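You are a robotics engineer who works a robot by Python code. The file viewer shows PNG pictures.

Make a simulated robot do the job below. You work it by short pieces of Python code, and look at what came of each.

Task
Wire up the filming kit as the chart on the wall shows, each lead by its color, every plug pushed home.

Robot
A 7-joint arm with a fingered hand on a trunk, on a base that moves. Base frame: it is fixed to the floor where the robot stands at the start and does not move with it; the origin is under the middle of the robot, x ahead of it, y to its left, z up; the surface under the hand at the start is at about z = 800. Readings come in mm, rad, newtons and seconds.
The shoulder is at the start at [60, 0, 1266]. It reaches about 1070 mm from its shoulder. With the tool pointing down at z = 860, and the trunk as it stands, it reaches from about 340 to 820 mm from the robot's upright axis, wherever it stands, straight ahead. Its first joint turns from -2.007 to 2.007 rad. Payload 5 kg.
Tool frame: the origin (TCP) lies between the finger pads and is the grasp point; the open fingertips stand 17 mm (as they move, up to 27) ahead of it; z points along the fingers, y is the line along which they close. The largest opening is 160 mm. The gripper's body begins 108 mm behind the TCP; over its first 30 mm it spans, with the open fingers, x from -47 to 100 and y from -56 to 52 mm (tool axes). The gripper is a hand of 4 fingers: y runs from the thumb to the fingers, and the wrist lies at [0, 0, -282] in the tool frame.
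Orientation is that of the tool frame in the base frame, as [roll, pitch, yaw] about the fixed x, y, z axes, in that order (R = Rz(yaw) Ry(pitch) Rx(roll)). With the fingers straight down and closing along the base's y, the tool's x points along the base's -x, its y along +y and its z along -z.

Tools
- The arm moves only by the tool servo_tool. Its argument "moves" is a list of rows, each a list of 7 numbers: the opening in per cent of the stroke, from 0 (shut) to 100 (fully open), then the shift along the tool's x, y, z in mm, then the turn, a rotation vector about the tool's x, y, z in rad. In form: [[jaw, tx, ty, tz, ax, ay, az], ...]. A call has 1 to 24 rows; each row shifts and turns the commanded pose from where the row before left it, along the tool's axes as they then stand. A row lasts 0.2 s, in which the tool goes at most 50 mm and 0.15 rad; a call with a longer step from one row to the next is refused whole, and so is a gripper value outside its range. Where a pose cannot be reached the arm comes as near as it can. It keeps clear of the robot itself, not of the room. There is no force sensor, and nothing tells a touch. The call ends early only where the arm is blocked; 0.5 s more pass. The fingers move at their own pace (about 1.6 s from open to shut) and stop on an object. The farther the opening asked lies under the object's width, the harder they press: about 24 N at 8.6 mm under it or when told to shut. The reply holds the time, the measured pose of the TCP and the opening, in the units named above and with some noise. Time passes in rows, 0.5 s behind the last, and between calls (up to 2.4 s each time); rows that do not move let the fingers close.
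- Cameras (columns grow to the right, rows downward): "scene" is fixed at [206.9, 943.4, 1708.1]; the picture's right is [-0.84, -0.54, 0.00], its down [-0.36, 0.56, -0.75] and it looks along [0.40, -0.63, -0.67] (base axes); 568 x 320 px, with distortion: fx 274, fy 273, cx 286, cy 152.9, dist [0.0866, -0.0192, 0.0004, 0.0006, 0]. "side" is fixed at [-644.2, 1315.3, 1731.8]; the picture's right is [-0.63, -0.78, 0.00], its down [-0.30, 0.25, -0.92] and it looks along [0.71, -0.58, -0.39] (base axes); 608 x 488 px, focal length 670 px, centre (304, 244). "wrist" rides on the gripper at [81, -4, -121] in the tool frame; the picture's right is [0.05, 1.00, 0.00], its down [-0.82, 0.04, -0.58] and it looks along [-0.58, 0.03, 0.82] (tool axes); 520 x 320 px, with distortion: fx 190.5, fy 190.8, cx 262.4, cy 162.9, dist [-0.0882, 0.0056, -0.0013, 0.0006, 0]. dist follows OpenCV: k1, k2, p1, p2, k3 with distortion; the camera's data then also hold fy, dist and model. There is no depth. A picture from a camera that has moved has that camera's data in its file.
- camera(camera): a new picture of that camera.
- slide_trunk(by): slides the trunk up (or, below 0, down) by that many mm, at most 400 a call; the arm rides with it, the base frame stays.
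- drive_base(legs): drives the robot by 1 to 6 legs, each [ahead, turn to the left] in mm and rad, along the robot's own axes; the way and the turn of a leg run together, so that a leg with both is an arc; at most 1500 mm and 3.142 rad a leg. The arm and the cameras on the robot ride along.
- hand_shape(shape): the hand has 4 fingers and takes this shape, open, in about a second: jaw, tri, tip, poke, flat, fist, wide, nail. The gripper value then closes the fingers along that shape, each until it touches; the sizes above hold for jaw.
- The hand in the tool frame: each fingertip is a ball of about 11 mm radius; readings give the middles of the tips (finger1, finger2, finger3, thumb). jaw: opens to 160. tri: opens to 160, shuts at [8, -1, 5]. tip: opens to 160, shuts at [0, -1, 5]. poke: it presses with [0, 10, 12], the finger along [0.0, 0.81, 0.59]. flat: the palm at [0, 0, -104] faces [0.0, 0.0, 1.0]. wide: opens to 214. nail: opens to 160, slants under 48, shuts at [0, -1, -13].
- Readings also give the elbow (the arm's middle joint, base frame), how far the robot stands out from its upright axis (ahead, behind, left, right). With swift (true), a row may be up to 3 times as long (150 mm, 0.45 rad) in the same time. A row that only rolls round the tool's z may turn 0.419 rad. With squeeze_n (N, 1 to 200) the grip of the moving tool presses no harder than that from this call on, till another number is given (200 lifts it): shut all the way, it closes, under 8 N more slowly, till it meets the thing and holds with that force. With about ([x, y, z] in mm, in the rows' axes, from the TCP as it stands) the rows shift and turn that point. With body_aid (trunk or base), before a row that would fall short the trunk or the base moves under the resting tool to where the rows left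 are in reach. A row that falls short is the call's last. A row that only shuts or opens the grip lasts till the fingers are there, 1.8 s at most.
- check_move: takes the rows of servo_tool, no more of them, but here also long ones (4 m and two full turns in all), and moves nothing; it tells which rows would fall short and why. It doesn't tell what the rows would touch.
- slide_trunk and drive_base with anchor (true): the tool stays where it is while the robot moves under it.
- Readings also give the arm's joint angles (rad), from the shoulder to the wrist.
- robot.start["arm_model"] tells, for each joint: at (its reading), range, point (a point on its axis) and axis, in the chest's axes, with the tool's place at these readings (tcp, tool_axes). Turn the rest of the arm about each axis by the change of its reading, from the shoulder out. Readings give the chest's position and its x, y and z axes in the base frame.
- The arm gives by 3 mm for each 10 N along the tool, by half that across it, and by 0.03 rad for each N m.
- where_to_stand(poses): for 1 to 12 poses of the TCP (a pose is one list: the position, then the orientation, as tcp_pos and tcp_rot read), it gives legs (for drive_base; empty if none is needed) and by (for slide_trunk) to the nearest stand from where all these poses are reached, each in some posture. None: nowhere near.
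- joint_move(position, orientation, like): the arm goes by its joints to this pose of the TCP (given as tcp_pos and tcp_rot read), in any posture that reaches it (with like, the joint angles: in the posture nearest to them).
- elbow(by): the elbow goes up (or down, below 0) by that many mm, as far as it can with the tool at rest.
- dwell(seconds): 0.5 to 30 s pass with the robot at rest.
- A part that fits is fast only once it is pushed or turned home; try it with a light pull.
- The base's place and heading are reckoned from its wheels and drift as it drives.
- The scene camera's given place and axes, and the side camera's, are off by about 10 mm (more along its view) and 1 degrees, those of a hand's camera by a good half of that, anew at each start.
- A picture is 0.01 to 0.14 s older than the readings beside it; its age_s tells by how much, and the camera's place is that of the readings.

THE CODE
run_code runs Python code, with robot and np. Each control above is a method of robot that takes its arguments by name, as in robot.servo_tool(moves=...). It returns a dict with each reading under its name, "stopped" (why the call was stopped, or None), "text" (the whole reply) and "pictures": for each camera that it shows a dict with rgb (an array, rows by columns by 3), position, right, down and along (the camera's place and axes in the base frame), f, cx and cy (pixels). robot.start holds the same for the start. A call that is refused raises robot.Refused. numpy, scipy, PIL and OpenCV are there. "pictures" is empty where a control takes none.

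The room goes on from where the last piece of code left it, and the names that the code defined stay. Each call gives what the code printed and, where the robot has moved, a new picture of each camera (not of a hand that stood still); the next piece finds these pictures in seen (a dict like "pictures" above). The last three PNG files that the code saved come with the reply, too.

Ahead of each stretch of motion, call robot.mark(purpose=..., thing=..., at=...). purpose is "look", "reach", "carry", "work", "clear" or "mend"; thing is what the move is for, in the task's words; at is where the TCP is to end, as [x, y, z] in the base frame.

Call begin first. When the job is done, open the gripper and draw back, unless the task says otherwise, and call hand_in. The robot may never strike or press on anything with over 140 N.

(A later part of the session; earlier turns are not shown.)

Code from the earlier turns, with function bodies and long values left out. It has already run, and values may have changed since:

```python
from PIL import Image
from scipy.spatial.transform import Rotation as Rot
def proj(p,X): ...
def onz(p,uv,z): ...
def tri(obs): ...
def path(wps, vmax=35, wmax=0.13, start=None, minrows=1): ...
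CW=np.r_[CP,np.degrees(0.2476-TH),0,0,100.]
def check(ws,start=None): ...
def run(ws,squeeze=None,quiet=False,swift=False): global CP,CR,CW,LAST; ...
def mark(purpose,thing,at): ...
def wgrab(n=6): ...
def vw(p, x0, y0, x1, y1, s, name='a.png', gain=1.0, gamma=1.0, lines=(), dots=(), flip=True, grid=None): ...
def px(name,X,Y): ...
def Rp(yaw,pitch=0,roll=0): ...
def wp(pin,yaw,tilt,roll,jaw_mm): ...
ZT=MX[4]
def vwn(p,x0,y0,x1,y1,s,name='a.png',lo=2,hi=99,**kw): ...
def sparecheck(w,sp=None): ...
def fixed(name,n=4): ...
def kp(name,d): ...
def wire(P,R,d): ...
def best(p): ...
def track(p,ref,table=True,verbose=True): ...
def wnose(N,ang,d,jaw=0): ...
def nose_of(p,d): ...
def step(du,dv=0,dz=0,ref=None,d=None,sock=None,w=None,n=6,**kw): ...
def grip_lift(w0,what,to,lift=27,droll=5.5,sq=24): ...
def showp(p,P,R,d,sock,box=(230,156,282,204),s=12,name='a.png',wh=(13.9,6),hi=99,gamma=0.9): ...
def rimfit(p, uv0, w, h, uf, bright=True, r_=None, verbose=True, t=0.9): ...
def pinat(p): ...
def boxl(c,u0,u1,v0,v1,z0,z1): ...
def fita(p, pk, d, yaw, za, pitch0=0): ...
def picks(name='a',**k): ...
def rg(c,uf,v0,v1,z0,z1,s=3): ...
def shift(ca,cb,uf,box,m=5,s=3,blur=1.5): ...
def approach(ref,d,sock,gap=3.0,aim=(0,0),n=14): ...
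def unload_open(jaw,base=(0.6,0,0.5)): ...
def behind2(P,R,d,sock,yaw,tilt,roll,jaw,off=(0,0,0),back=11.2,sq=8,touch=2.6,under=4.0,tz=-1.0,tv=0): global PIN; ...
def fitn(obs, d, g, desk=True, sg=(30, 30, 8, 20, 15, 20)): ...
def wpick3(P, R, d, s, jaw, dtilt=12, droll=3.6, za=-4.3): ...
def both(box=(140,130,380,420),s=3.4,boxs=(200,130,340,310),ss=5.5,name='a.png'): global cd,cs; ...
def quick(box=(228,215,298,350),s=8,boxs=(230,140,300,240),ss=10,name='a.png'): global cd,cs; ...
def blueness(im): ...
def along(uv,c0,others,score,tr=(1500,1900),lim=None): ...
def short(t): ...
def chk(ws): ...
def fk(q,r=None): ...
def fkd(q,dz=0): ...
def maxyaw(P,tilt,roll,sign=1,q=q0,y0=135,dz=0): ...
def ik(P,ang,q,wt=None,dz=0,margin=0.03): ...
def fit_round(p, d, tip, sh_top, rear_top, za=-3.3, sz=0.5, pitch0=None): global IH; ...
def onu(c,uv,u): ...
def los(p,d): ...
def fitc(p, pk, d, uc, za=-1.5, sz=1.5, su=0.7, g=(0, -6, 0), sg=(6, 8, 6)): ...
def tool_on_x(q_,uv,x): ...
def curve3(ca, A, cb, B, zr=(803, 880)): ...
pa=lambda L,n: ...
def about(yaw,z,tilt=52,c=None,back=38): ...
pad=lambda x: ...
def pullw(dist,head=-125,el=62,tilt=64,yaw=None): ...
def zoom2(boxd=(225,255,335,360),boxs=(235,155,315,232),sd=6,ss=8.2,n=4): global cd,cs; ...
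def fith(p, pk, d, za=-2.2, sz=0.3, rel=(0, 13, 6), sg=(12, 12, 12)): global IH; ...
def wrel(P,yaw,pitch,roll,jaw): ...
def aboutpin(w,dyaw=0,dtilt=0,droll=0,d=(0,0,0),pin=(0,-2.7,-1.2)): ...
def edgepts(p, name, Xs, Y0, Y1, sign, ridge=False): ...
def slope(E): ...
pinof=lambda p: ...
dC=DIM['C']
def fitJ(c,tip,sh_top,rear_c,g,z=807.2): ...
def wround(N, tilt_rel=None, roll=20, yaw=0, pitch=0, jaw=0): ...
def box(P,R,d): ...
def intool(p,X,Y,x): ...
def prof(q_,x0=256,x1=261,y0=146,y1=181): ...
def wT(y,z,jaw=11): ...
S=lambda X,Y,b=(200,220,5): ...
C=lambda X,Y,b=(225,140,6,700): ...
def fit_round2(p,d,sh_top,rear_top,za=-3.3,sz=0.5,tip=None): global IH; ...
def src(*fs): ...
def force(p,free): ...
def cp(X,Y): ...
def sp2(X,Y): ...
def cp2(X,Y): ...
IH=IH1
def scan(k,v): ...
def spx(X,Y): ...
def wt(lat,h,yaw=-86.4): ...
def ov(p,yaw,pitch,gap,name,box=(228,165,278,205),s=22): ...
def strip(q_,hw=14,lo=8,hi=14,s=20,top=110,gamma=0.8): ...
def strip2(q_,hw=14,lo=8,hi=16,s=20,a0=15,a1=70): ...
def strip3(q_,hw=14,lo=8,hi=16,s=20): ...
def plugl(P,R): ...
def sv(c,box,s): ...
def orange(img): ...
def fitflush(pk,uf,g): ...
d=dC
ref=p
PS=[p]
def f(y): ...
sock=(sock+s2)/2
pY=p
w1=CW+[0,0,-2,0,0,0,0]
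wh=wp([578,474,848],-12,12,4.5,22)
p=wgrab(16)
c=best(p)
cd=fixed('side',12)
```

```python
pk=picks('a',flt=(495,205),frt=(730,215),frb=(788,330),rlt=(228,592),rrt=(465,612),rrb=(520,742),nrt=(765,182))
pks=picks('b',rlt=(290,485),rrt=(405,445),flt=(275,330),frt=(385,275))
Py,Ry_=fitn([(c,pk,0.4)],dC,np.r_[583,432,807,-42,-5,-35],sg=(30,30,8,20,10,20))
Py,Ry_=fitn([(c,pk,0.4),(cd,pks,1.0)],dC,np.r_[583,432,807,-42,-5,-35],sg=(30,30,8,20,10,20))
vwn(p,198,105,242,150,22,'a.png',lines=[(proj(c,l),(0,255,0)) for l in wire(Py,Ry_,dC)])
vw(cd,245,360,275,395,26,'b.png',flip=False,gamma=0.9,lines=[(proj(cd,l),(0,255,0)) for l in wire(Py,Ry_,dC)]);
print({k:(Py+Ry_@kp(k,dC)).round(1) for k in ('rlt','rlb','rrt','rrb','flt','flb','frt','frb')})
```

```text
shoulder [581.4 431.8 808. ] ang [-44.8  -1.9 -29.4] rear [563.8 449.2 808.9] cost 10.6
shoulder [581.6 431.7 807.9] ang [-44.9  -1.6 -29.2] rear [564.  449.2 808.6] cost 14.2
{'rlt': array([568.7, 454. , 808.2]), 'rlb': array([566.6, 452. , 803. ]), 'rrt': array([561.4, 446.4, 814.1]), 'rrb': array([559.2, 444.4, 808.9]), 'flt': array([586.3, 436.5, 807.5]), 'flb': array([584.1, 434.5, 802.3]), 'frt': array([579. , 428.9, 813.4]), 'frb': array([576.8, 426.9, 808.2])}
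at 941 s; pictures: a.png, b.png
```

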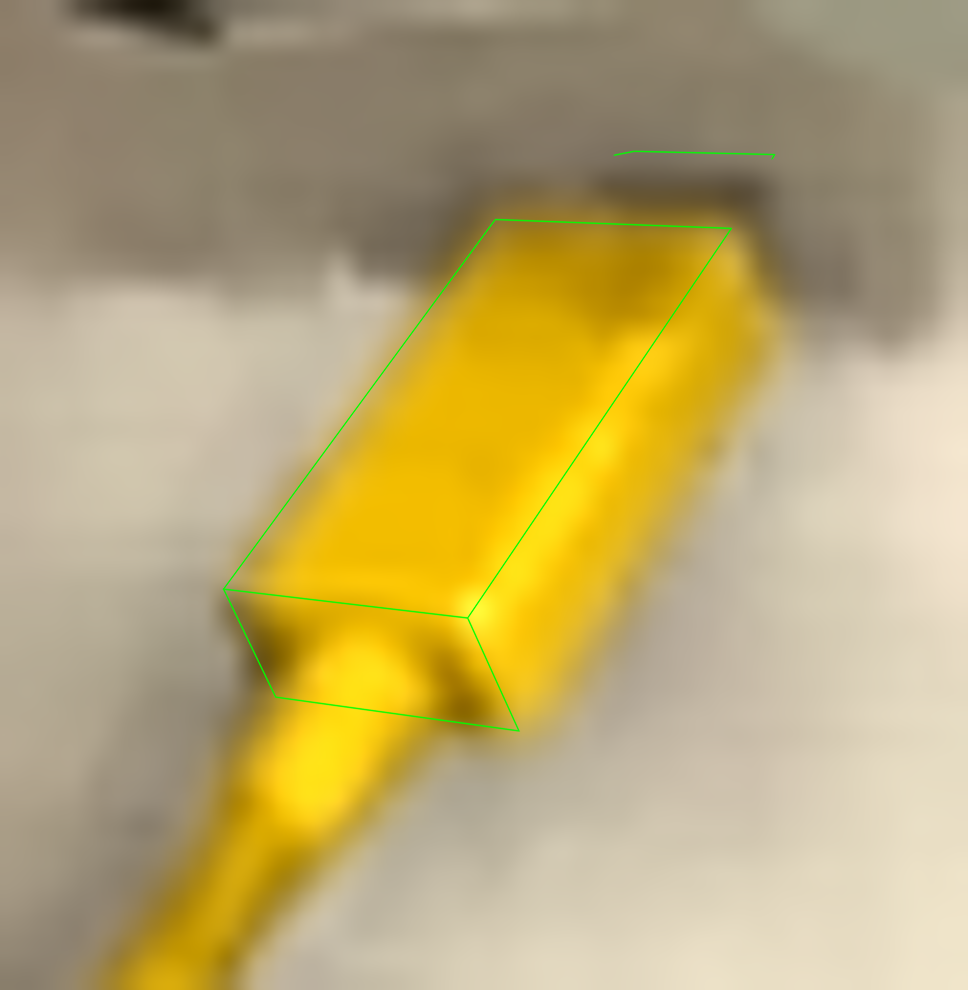

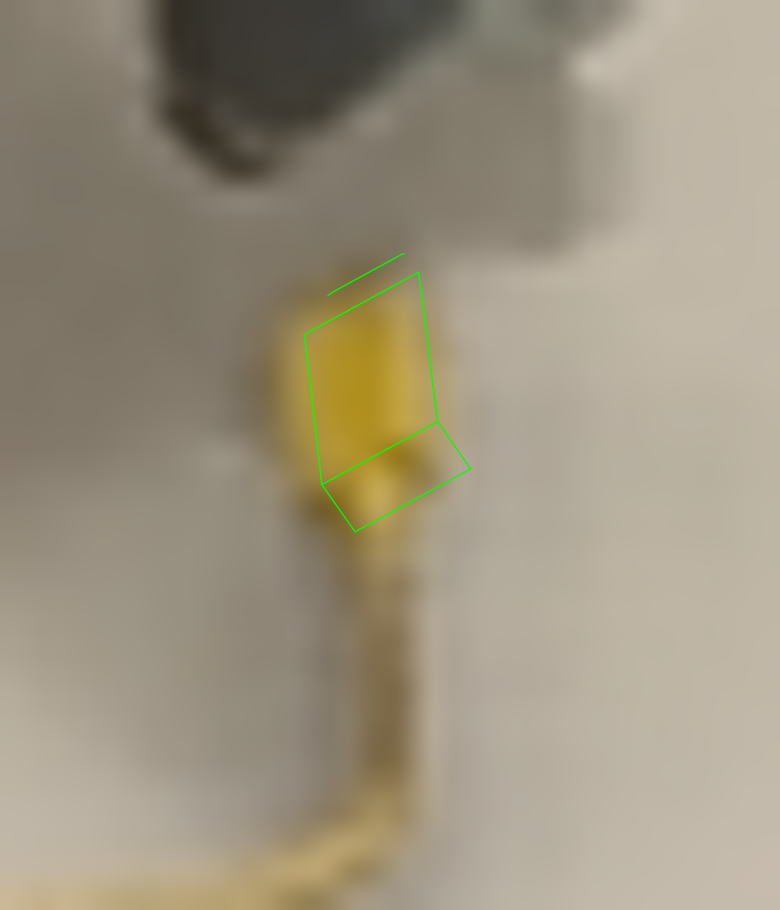

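```python
Rf=Rp(-45,0,0); Pf=Py-Rf[:,1]*5.5; Pf[2]=ZT+3
lag0=0.5*(p['tcp']-p['CP']); print(lag0)
wk=wpick3(Pf,Rf,dC,6,28,dtilt=12,droll=4.5); wk[:2]-=lag0[:2]; wk[2]=802.3
wm=wk+[0,0,20,0,0,0,0]
print(wk.round(1),sparecheck(wk,[[30,122,-12],0,[-30,122,-12]]))
mark('reach','yellow plug',wk)
run(path([wm+[1,3,6,4,0,0,0],wm-[0,0,6,0,0,0,0],wk],vmax=14,wmax=0.11),quiet=True)
p=wgrab(10); print((p['tcp']-p['CP']).round(2),np.degrees(Rot.from_matrix(p['R']@p['CR'].T).as_rotvec()).round(2),p['tips'])
c=best(p); vwn(p,215,125,305,200,12,'a.png',lines=[(proj(c,l),(0,255,0)) for l in wire(Py,Ry_,dC)])
```

```text
[ 0.405 -0.093  0.55 ]
[566.2 442.2 802.3 -45.   12.    4.5  17.5] [array([670.2, 508.2, 829.8]), array([629.4, 550.4, 817.4])]
[-1.17  0.32  1.2 ] [ 0.08 -0.1  -0.  ] [[ 30.3 125.4 -15. ]
 [  0.6  24.2 -11.7]
 [-29.9 124.6 -15.3]
 [  0.  -26.2 -13.6]]
at 943 s; pictures: scene, wrist, side, a.png
```

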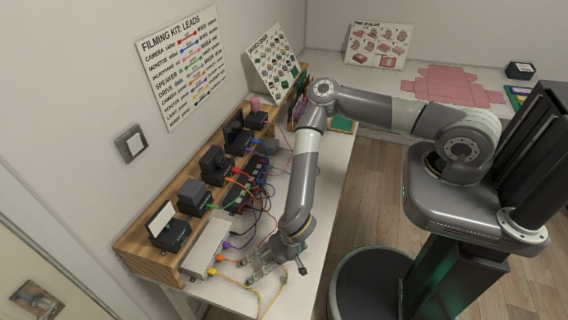

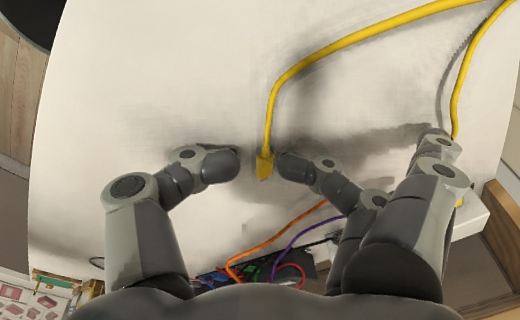

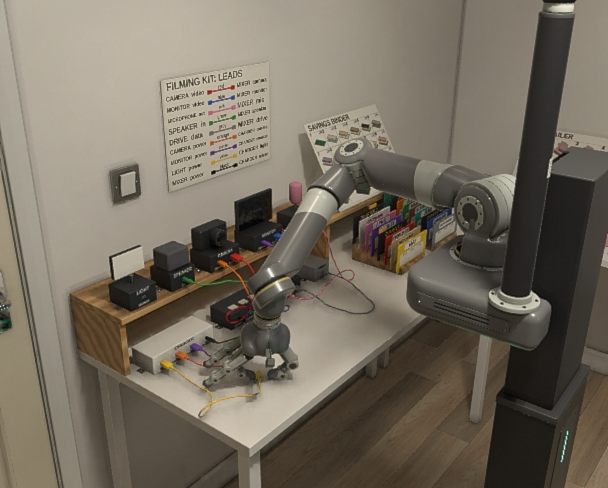

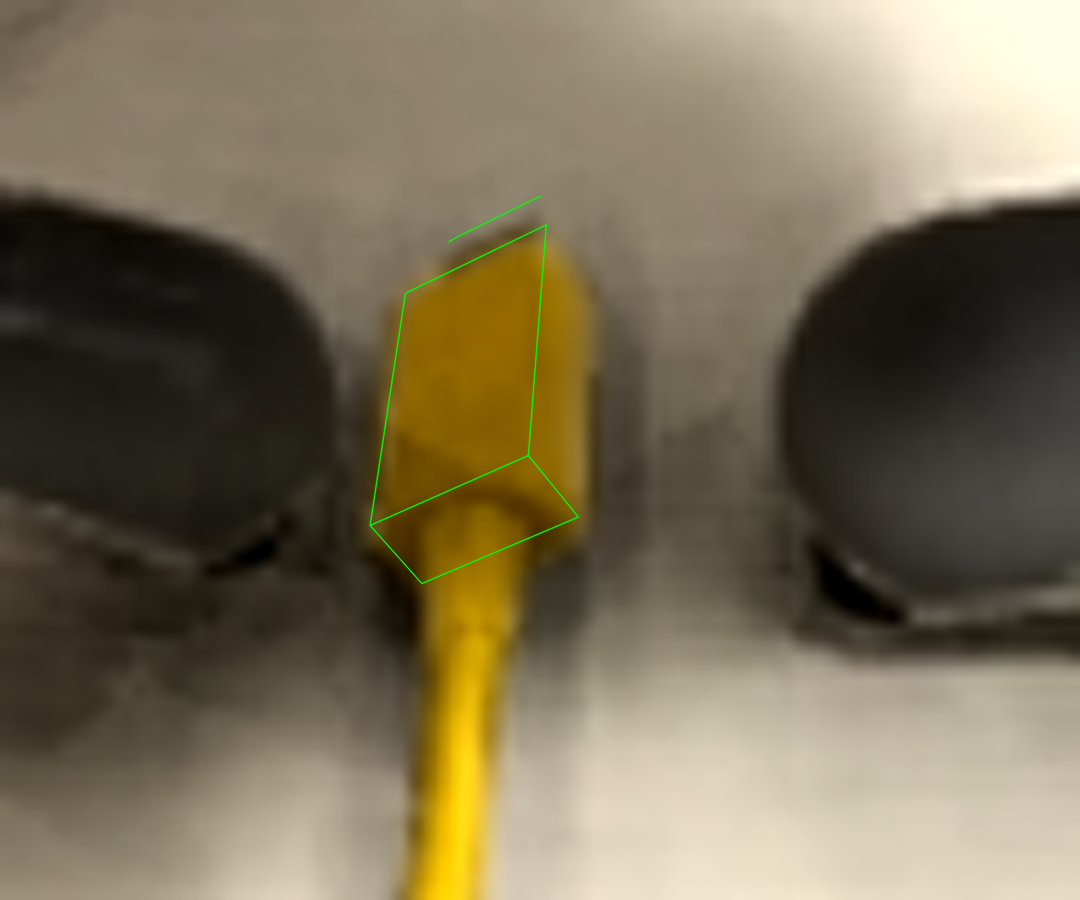

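```python
w1=CW+[0,0,-0.3,0,0,0,0]; w1[6]=21/1.6; w2=w1.copy(); w2[6]=14.5/1.6
run([w1,w2],squeeze=5,quiet=True)
p=wgrab(10); print((p['tcp']-p['CP']).round(2),p['tips'])
c=best(p); vwn(p,215,125,305,200,12,'a.png')
```

```text
[-1.1   0.19  1.6 ] [[ 29.9 122.2 -12.9]
 [ -0.1  15.7 -13.5]
 [-30.5 120.3  -9.7]
 [ -0.5 -20.8 -14.9]]
at 945 s; pictures: scene, wrist, side, a.png
```

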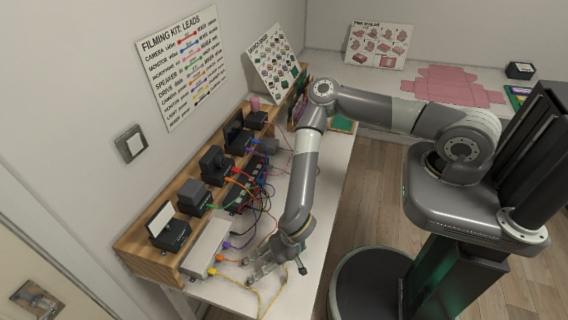

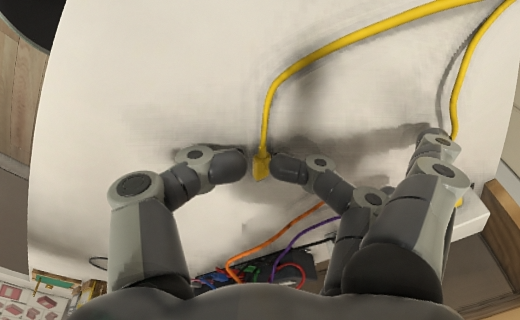

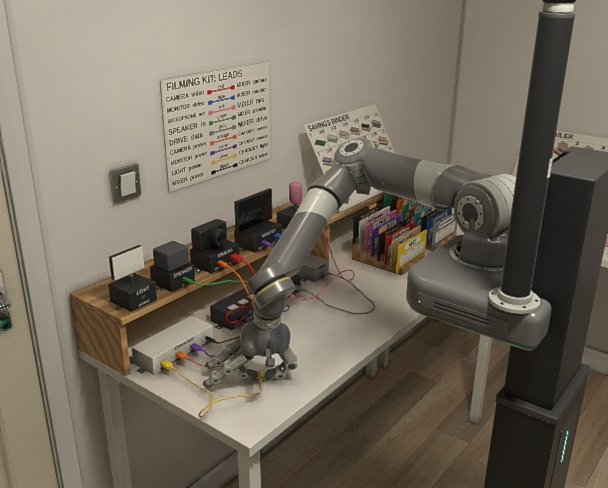

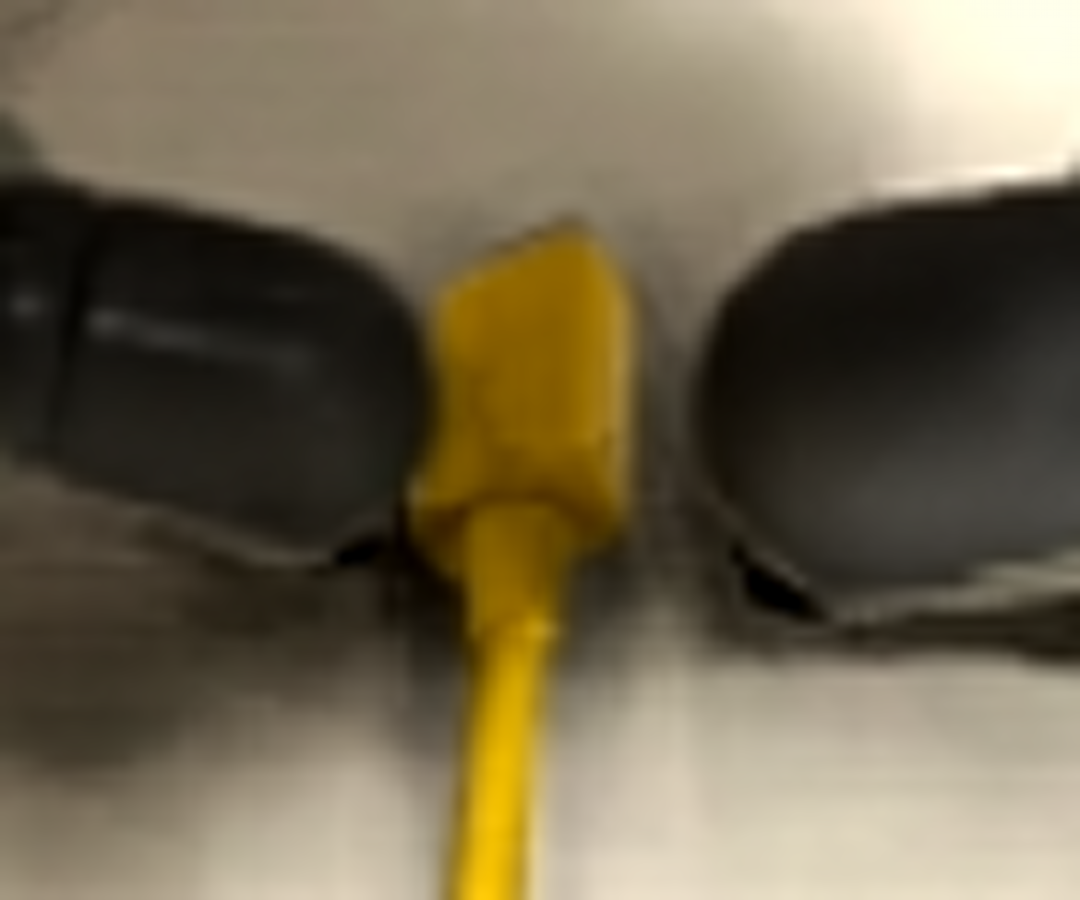

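```python
w0=CW.copy()
r=grip_lift(w0,'yellow plug',np.array([795,563,985,0,12,4,0.]),lift=30,droll=3,sq=10)
p=wgrab(12); print(p['tips'])
vwn(p,225,130,295,200,14,'a.png')
```

```text
t 946.5 cmd [566.2 442.2 802.  -45.   12.    4.5   0. ] err [-1.8  0.   1.7] [ 0.08 -0.1  -0.  ] w 5.7 q [ 0.33  1.53  1.06  2.01 -2.38  1.45  0.62] tips [-0.1, 14.1, -11.8] [0.8, -17.1, -14.0]
t 947.8 cmd [566.2 442.2 832.  -45.   12.    7.5   0. ] err [ 1.2 -0.8  1. ] [0.06 0.15 0.07] w 5.4 q [ 0.38  1.49  1.11  2.09 -2.4   1.47  0.64] tips [0.5, 12.6, -10.7] [-0.5, -15.6, -14.1]
[[ 29.8  95.5   4.5]
 [  0.5  12.6 -10.7]
 [-30.  102.    1.9]
 [ -0.5 -15.6 -14.1]]
at 948 s; pictures: scene, wrist, side, a.png
```

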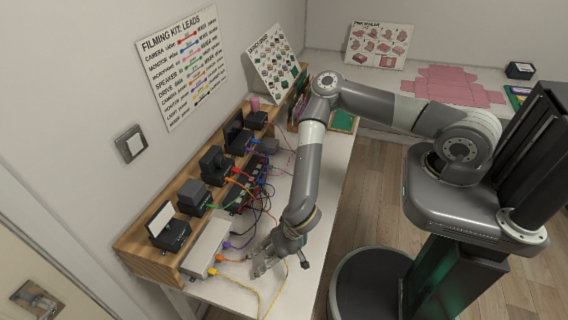

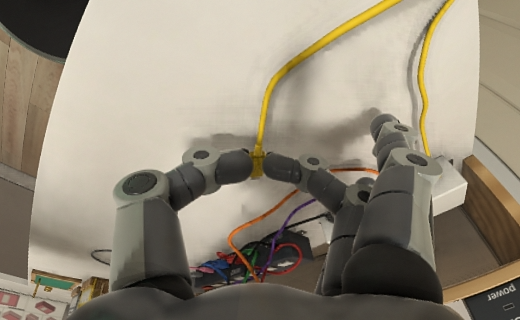

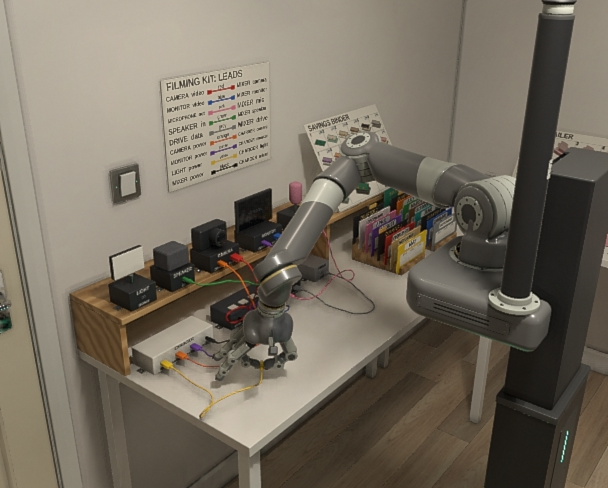

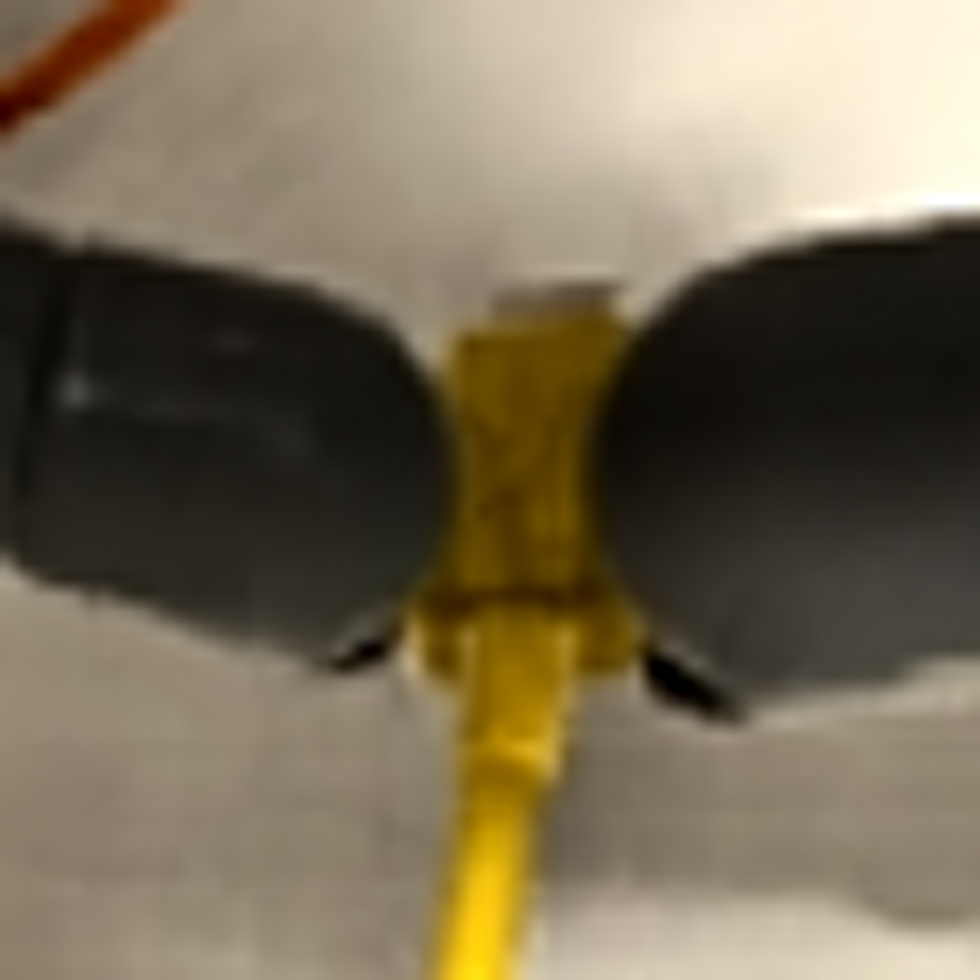

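```python
pk=picks('a',nlt=(496,294),nrt=(616,286),flt=(452,330),rlt=(414,602),rrt=(630,590),rlb=(425,682),rrb=(638,668))
for za in (-0.3,-2,-3.5): fith(p,pk,d,za=za,rel=(0,10,8))
fith(p,pk,d,za=-2.5,rel=(0,10,8))
c=best(p); R=p['TR']@IH[1]; P=p['TP']+p['TR']@IH[0]
vwn(p,225,130,295,200,14,'b.png',lines=[(proj(c,l),(0,255,0)) for l in wire(P,R,d)])
wend=wnose(sock+[-12,0,-1.5],[0,0,0],d); print(wend.round(1))
wps=[CW+[6,6,40,3,0,0,0],[650,520,965,-16,12,wend[5],0],wend+[-45,-2,0,0,0,0,0],wend]
ws=path(wps,vmax=32,wmax=0.12); print(len(ws)); print(check(ws+[wend+[25,0,0,0,0,0,0]]))
```

```text
shoulder [-21.52  -2.95   4.89] nose [-29.29  -3.17   6.78] hand ang [ 1.6 13.9  8.5] cost 4.3 fat 0.32 [-0.8  0.8  0.5  0.4  0.6 -1.9  0.4  0.3 -0.1 -0.6 -0.3  1.3 -0.3 -0.4]
shoulder [-20.1   -2.94   3.12] nose [-27.85  -3.16   5.1 ] hand ang [ 1.6 14.6  8.5] cost 4.0 fat 0.16 [-1.   0.8  0.7  0.4  0.6 -1.7  0.5  0.5 -0.2 -0.3 -0.2  0.9 -0.4 -0.6]
shoulder [-18.83  -2.93   1.53] nose [-26.55  -3.15   3.59] hand ang [ 1.5 15.2  8.5] cost 4.0 fat 0.01 [-1.1  0.8  0.8  0.4  0.6 -1.6  0.6  0.7 -0.2 -0.1 -0.2  0.6 -0.4 -0.8]
shoulder [-19.68  -2.94   2.6 ] nose [-27.42  -3.15   4.6 ] hand ang [ 1.6 14.8  8.5] cost 3.9 fat 0.11 [-1.   0.8  0.7  0.4  0.6 -1.7  0.5  0.6 -0.2 -0.2 -0.2  0.8 -0.4 -0.7]
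[783.1 564.  983.6   1.6  14.8   8.5   0. ]
12
every row is in reach
fingertips at the last pose, as now bent (base frame): [[607.0, 818.0, 987.0], [653.0, 743.0, 998.0], [661.0, 837.0, 1006.0], [659.0, 715.0, 996.0]]
at 948 s; pictures: scene, wrist, side, b.png
```

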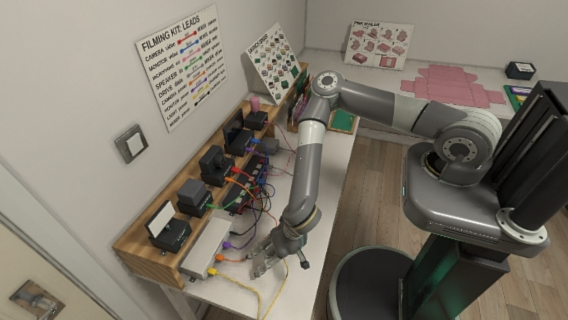

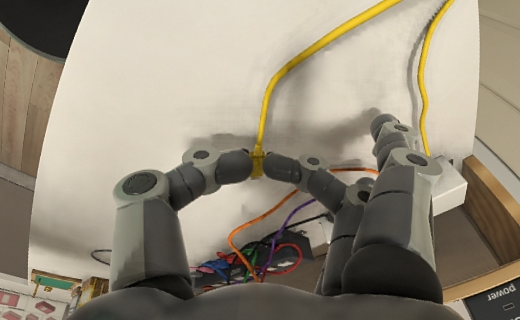

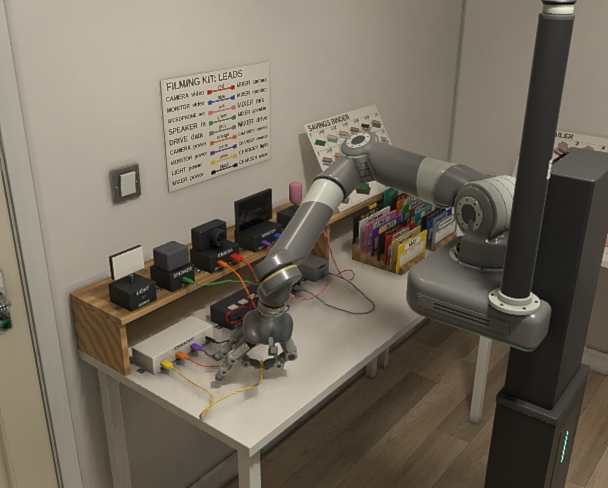

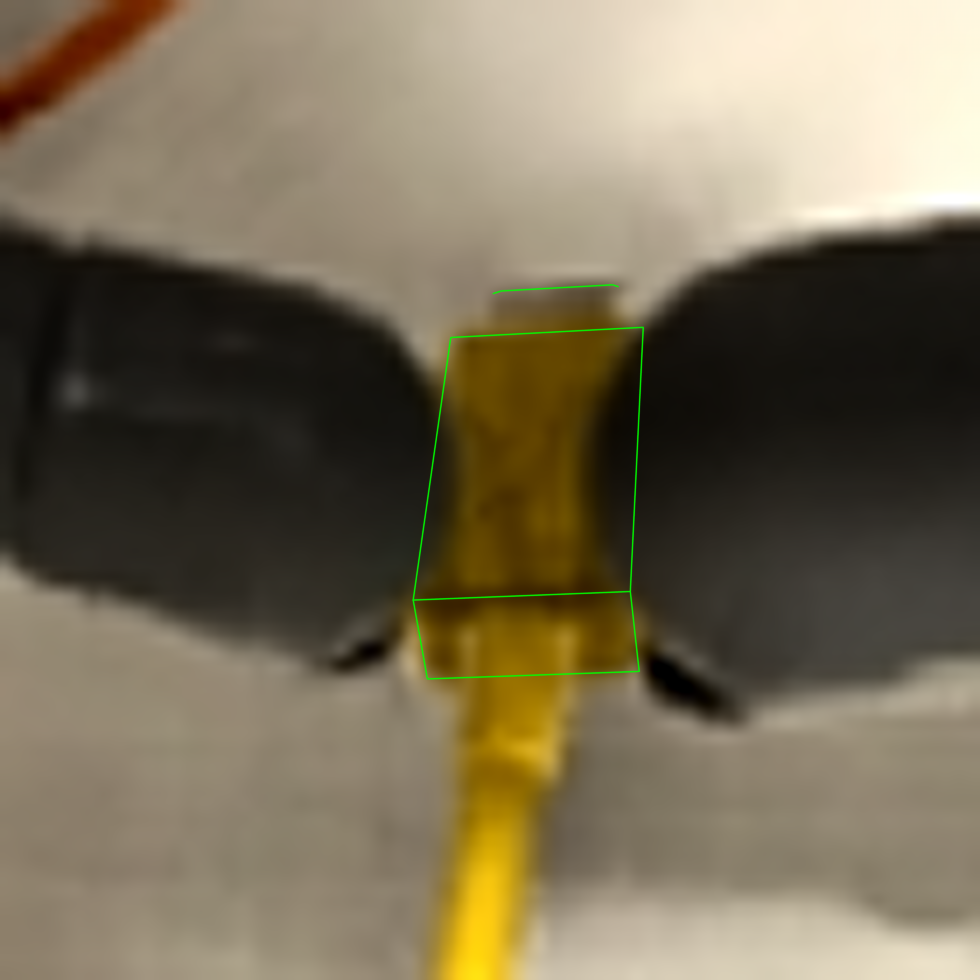

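```python
mark('carry','yellow plug',wend)
run(ws,squeeze=16,quiet=True)
p=wgrab(16); track(p,ref); PS.append(p); print(p['tips']); c=best(p)
vwn(p,238,145,278,195,20,'a.png',hi=99.5,gamma=1.0)
vwn(p,160,0,300,80,9,'b.png',gamma=1.2)
```

```text
track [-0.23  0.11  1.32] [-0.03  0.12  0.1 ] sd [0.18 0.08 0.12] n 30 16 res 0.18
[[ 29.8  95.5   4.5]
 [  0.5  12.6 -10.7]
 [-29.4 107.6  -1. ]
 [ -0.5 -15.6 -14.1]]
at 951 s; pictures: scene, wrist, side, a.png, b.png
```

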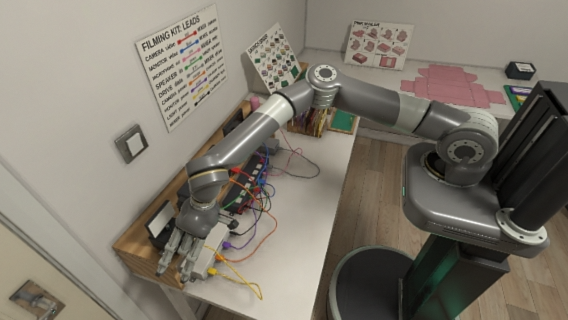

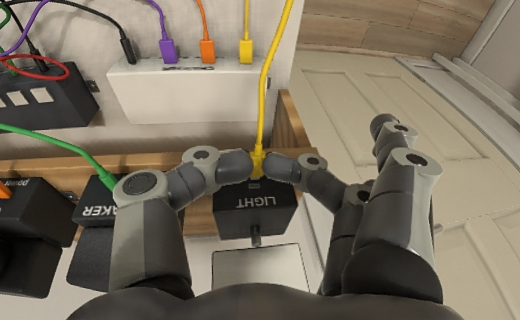

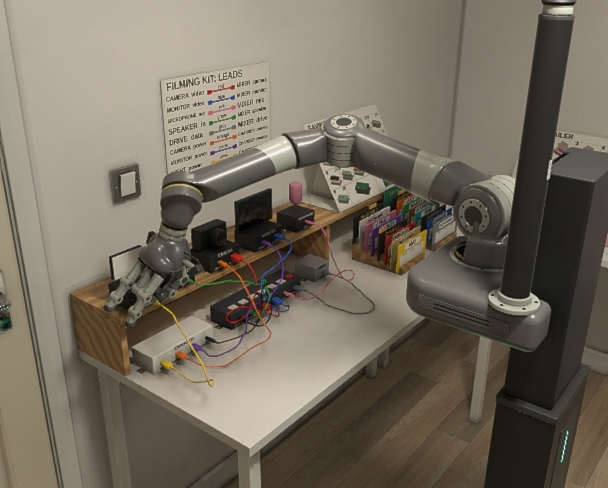

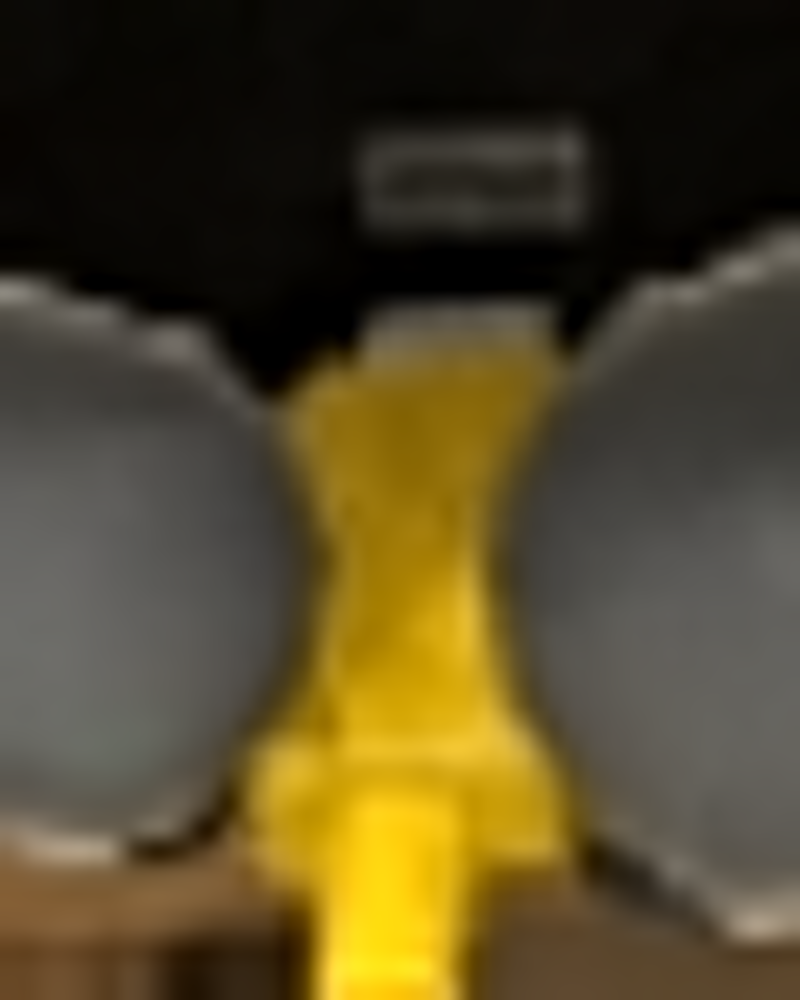

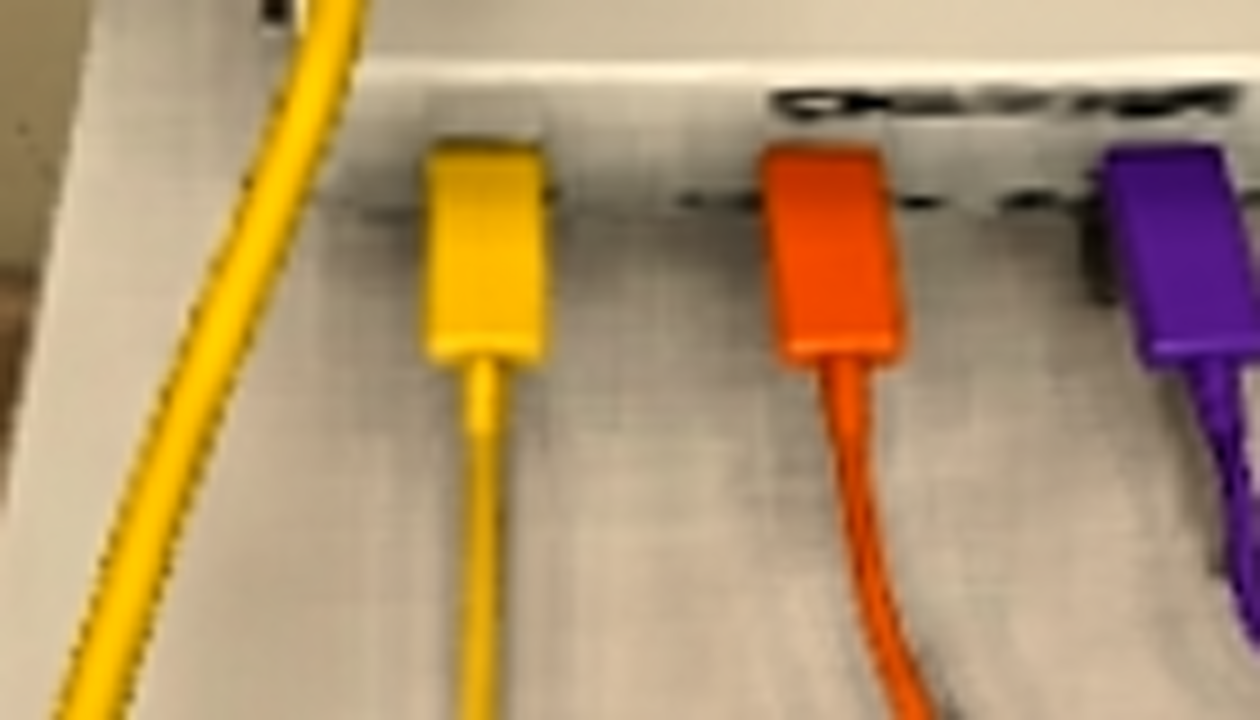

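```python
pk=picks('a',nlt=(368,308),nrt=(550,298),flt=(298,372),rlt=(245,762),rrt=(552,742),rlb=(262,878),rrb=(568,858))
fith(p,pk,d,za=-2.0,rel=(0,10,8))
s3=rimfit(p,px('a',472,178),10.2,4,824.4); print(sock, nose_of(p,d)-sock)
R=p['TR']@IH[1]; P=p['TP']+p['TR']@IH[0]
showp(p,P,R,d,s3,box=(238,145,278,195),s=16,name='b.png',wh=(10.2,4),hi=99.5)
ray_=(s3-c['position']); ray_/=ray_[0]; print(ray_)
# depth of the face from all rim sightings
obs=[(best(PS[0]),proj(best(PS[0]),np.array([822.87,561.5,987.18]))),(best(PS[1]),proj(best(PS[1]),np.array([822.88,561.0,987.02]))),(c,proj(c,s3))]
s4=rimfit(pY,proj(best(pY),sock),10.2,4,824.4); obs.append((best(pY),proj(best(pY),s4)))
print(tri(obs))
```

```text
shoulder [-20.14  -2.97   2.69] nose [-27.93  -3.27   4.51] hand ang [ 2.2 13.5 10. ] cost 4.4 fat 0.39 [-1.2  0.2  1.4  0.4 -0.2 -1.   1.2  0.  -0.5 -0.8 -0.1  1.1 -0.6  0. ]
socket [822.88 561.37 986.76] size [9.6  3.74] score 19.0
[822.875 561.248 987.099] [-11.747   0.026  -0.028]
[ 1.     0.115 -0.644]
socket [822.88 561.31 987.02] size [10.21  3.88] score 19.6
(array([822.755, 561.284, 987.073]), [array([-0.2, -0.2]), array([ 0.3, -0. ]), array([-0. ,  0.2]), array([-0., -0.])])
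at 951 s; pictures: b.png
```

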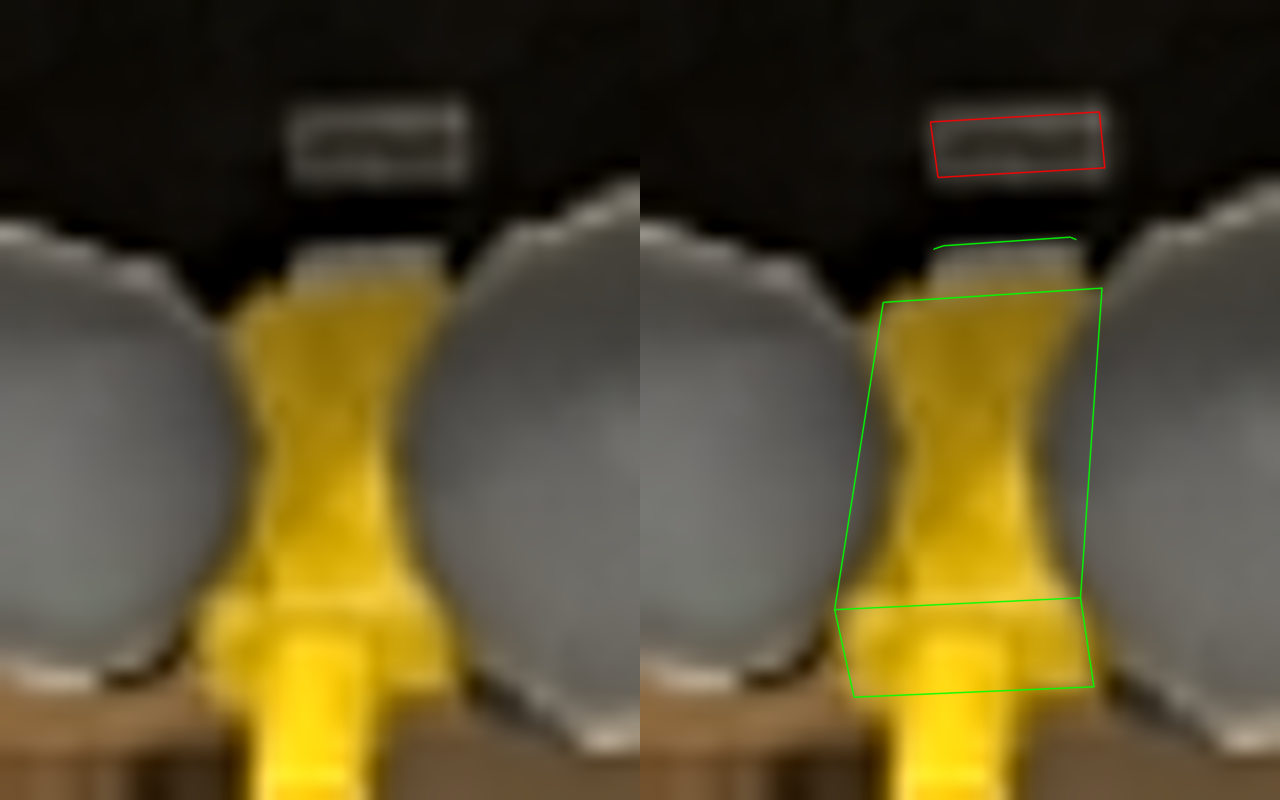

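```python
sock=np.array([822.88,561.3,986.95]); lag=p['TP']-p['CP']
mark('work','yellow plug',wnose(sock+[9,0,-1],[0,0,0],d))
w1=wnose(sock+ray_*0.3-lag,[0,0,0],d)
p=step(0,ref=ref,d=d,sock=sock,w=path([w1],minrows=4),n=12)
def offray(p):
    e=nose_of(p,d)-sock; return e[0].round(2),(e-ray_*e[0])[1:].round(2)
print(offray(p))
R=p['TR']@IH[1]; P=p['TP']+p['TR']@IH[0]
showp(p,P,R,d,sock,box=(238,150,278,195),s=16,name='b.png',wh=(10.2,4),hi=99.5)
```

```text
lag [0.25 0.42 1.9 ] rot [-0.   -0.2   0.18] nose-sock [0.78 0.43 0.48] w 4.1 [0.5, 12.6, -10.7] [-0.5, -15.6, -14.1]
(np.float64(0.78), array([0.34, 0.98]))
at 952 s; pictures: scene, wrist, side, b.png
```

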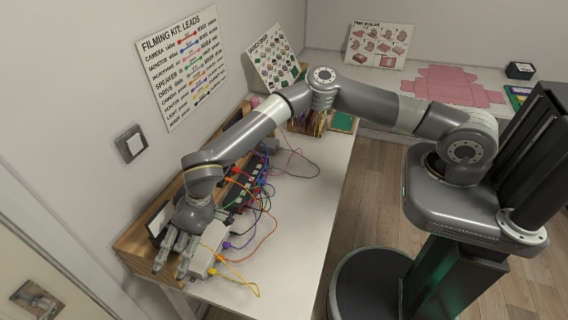

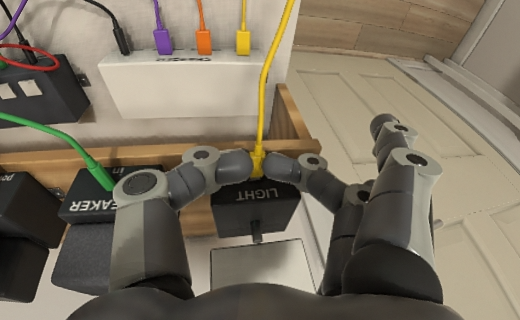

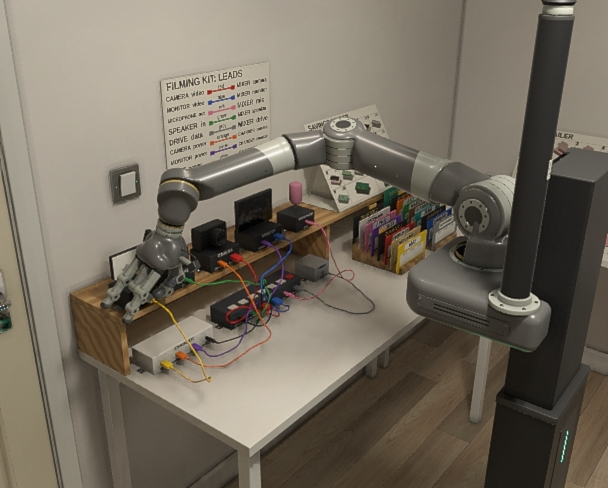

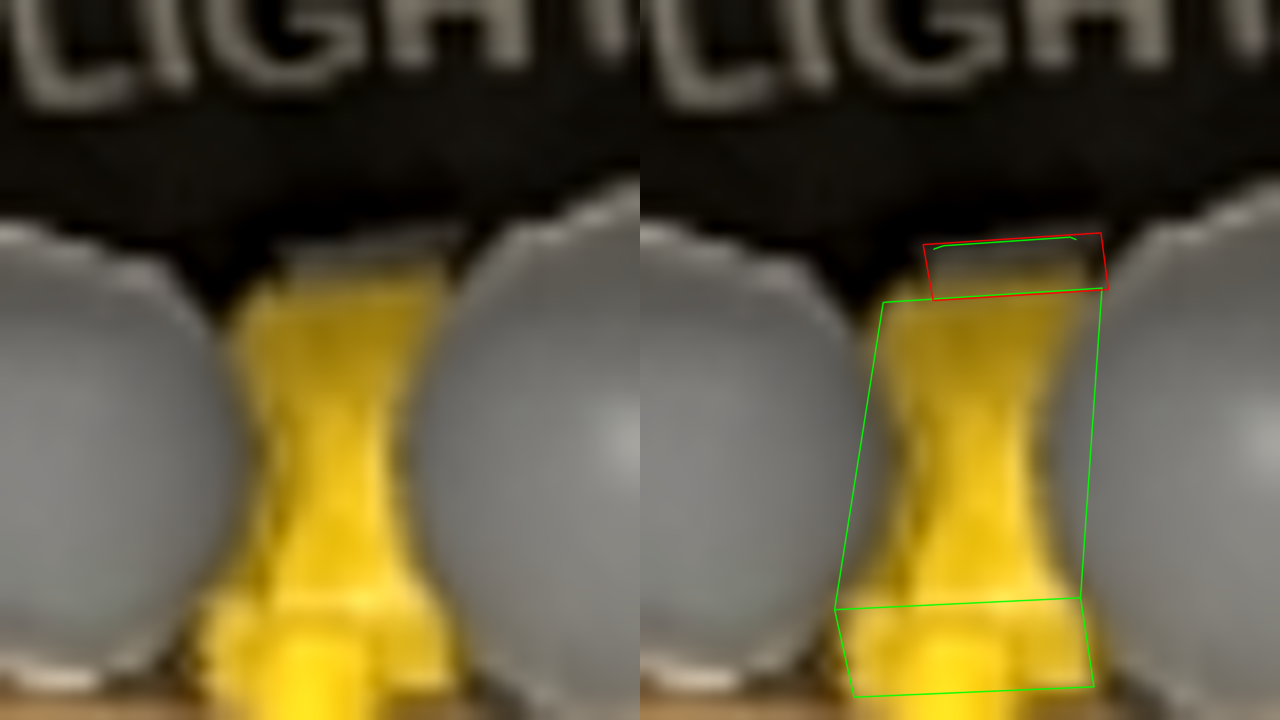

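```python
free=p['TP']-p['CP']
e=nose_of(p,d)-sock; dl=ray_*2.2-e
p=step(*dl,ref=ref,d=d,sock=sock,n=12); print(offray(p),force(p,free),(p['tcp']-p['CP']).round(1))
R=p['TR']@IH[1]; P=p['TP']+p['TR']@IH[0]
showp(p,P,R,d,sock,box=(238,150,278,195),s=16,name='b.png',wh=(10.2,4),hi=99.5)
```

```text
lag [0.16 0.42 2.27] rot [-0.06 -0.25  0.22] nose-sock [ 2.11  0.27 -1.02] w 3.5 [0.5, 12.1, -10.5] [-0.5, -15.6, -14.1]
(np.float64(2.11), array([0.03, 0.34])) [-0.  0.  1.] [ 0.4 -0.2  2.9]
at 953 s; pictures: scene, wrist, side, b.png
```

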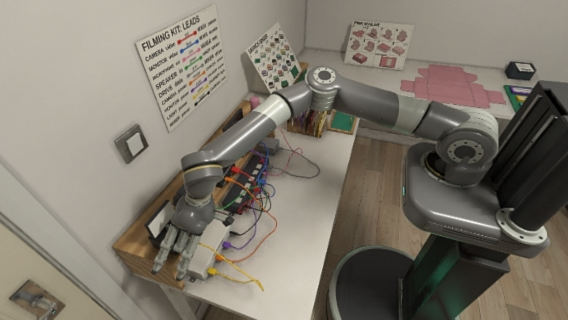

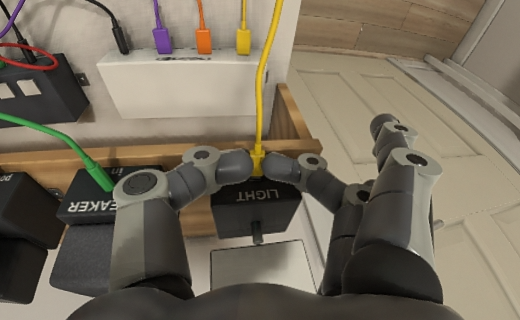

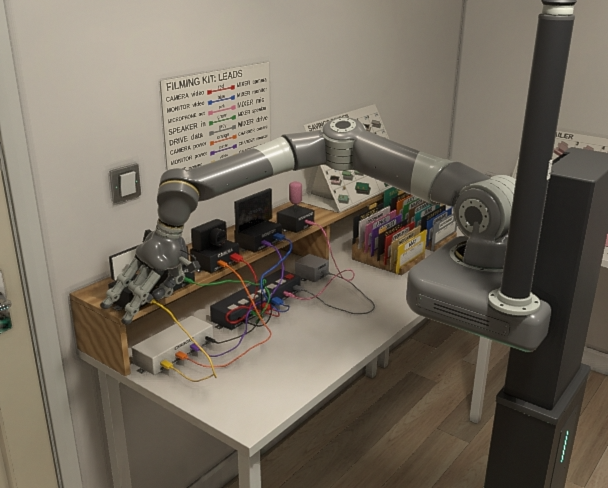

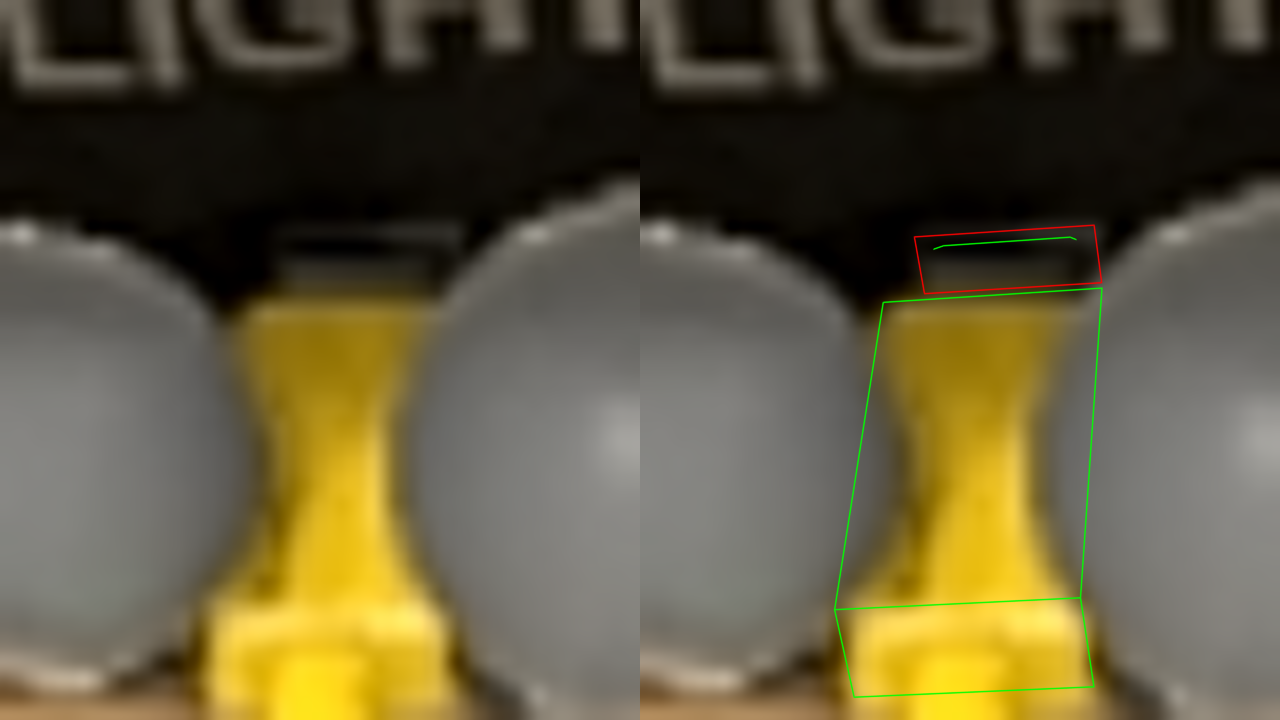

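```python
p=wgrab(24); track(p,ref); PS.append(p); c=best(p); print(p['tips'])
vwn(p,238,145,278,195,20,'a.png',hi=99.5,gamma=0.8)
Image.fromarray(np.hstack([vwn(x,238,140,278,190,12,None,hi=99.5,gamma=0.8) for x in (PS[1],PS[-3],p)])).save('b.png')
```

```text
track [0.18 0.42 2.26] [-0.07 -0.24  0.21] sd [0.17 0.07 0.12] n 29 8 res 0.14
[[ 29.8  95.5   4.5]
 [  0.5  12.1 -10.5]
 [-29.4 107.6  -1. ]
 [ -0.5 -15.6 -14.1]]
at 953 s; pictures: a.png, b.png
```

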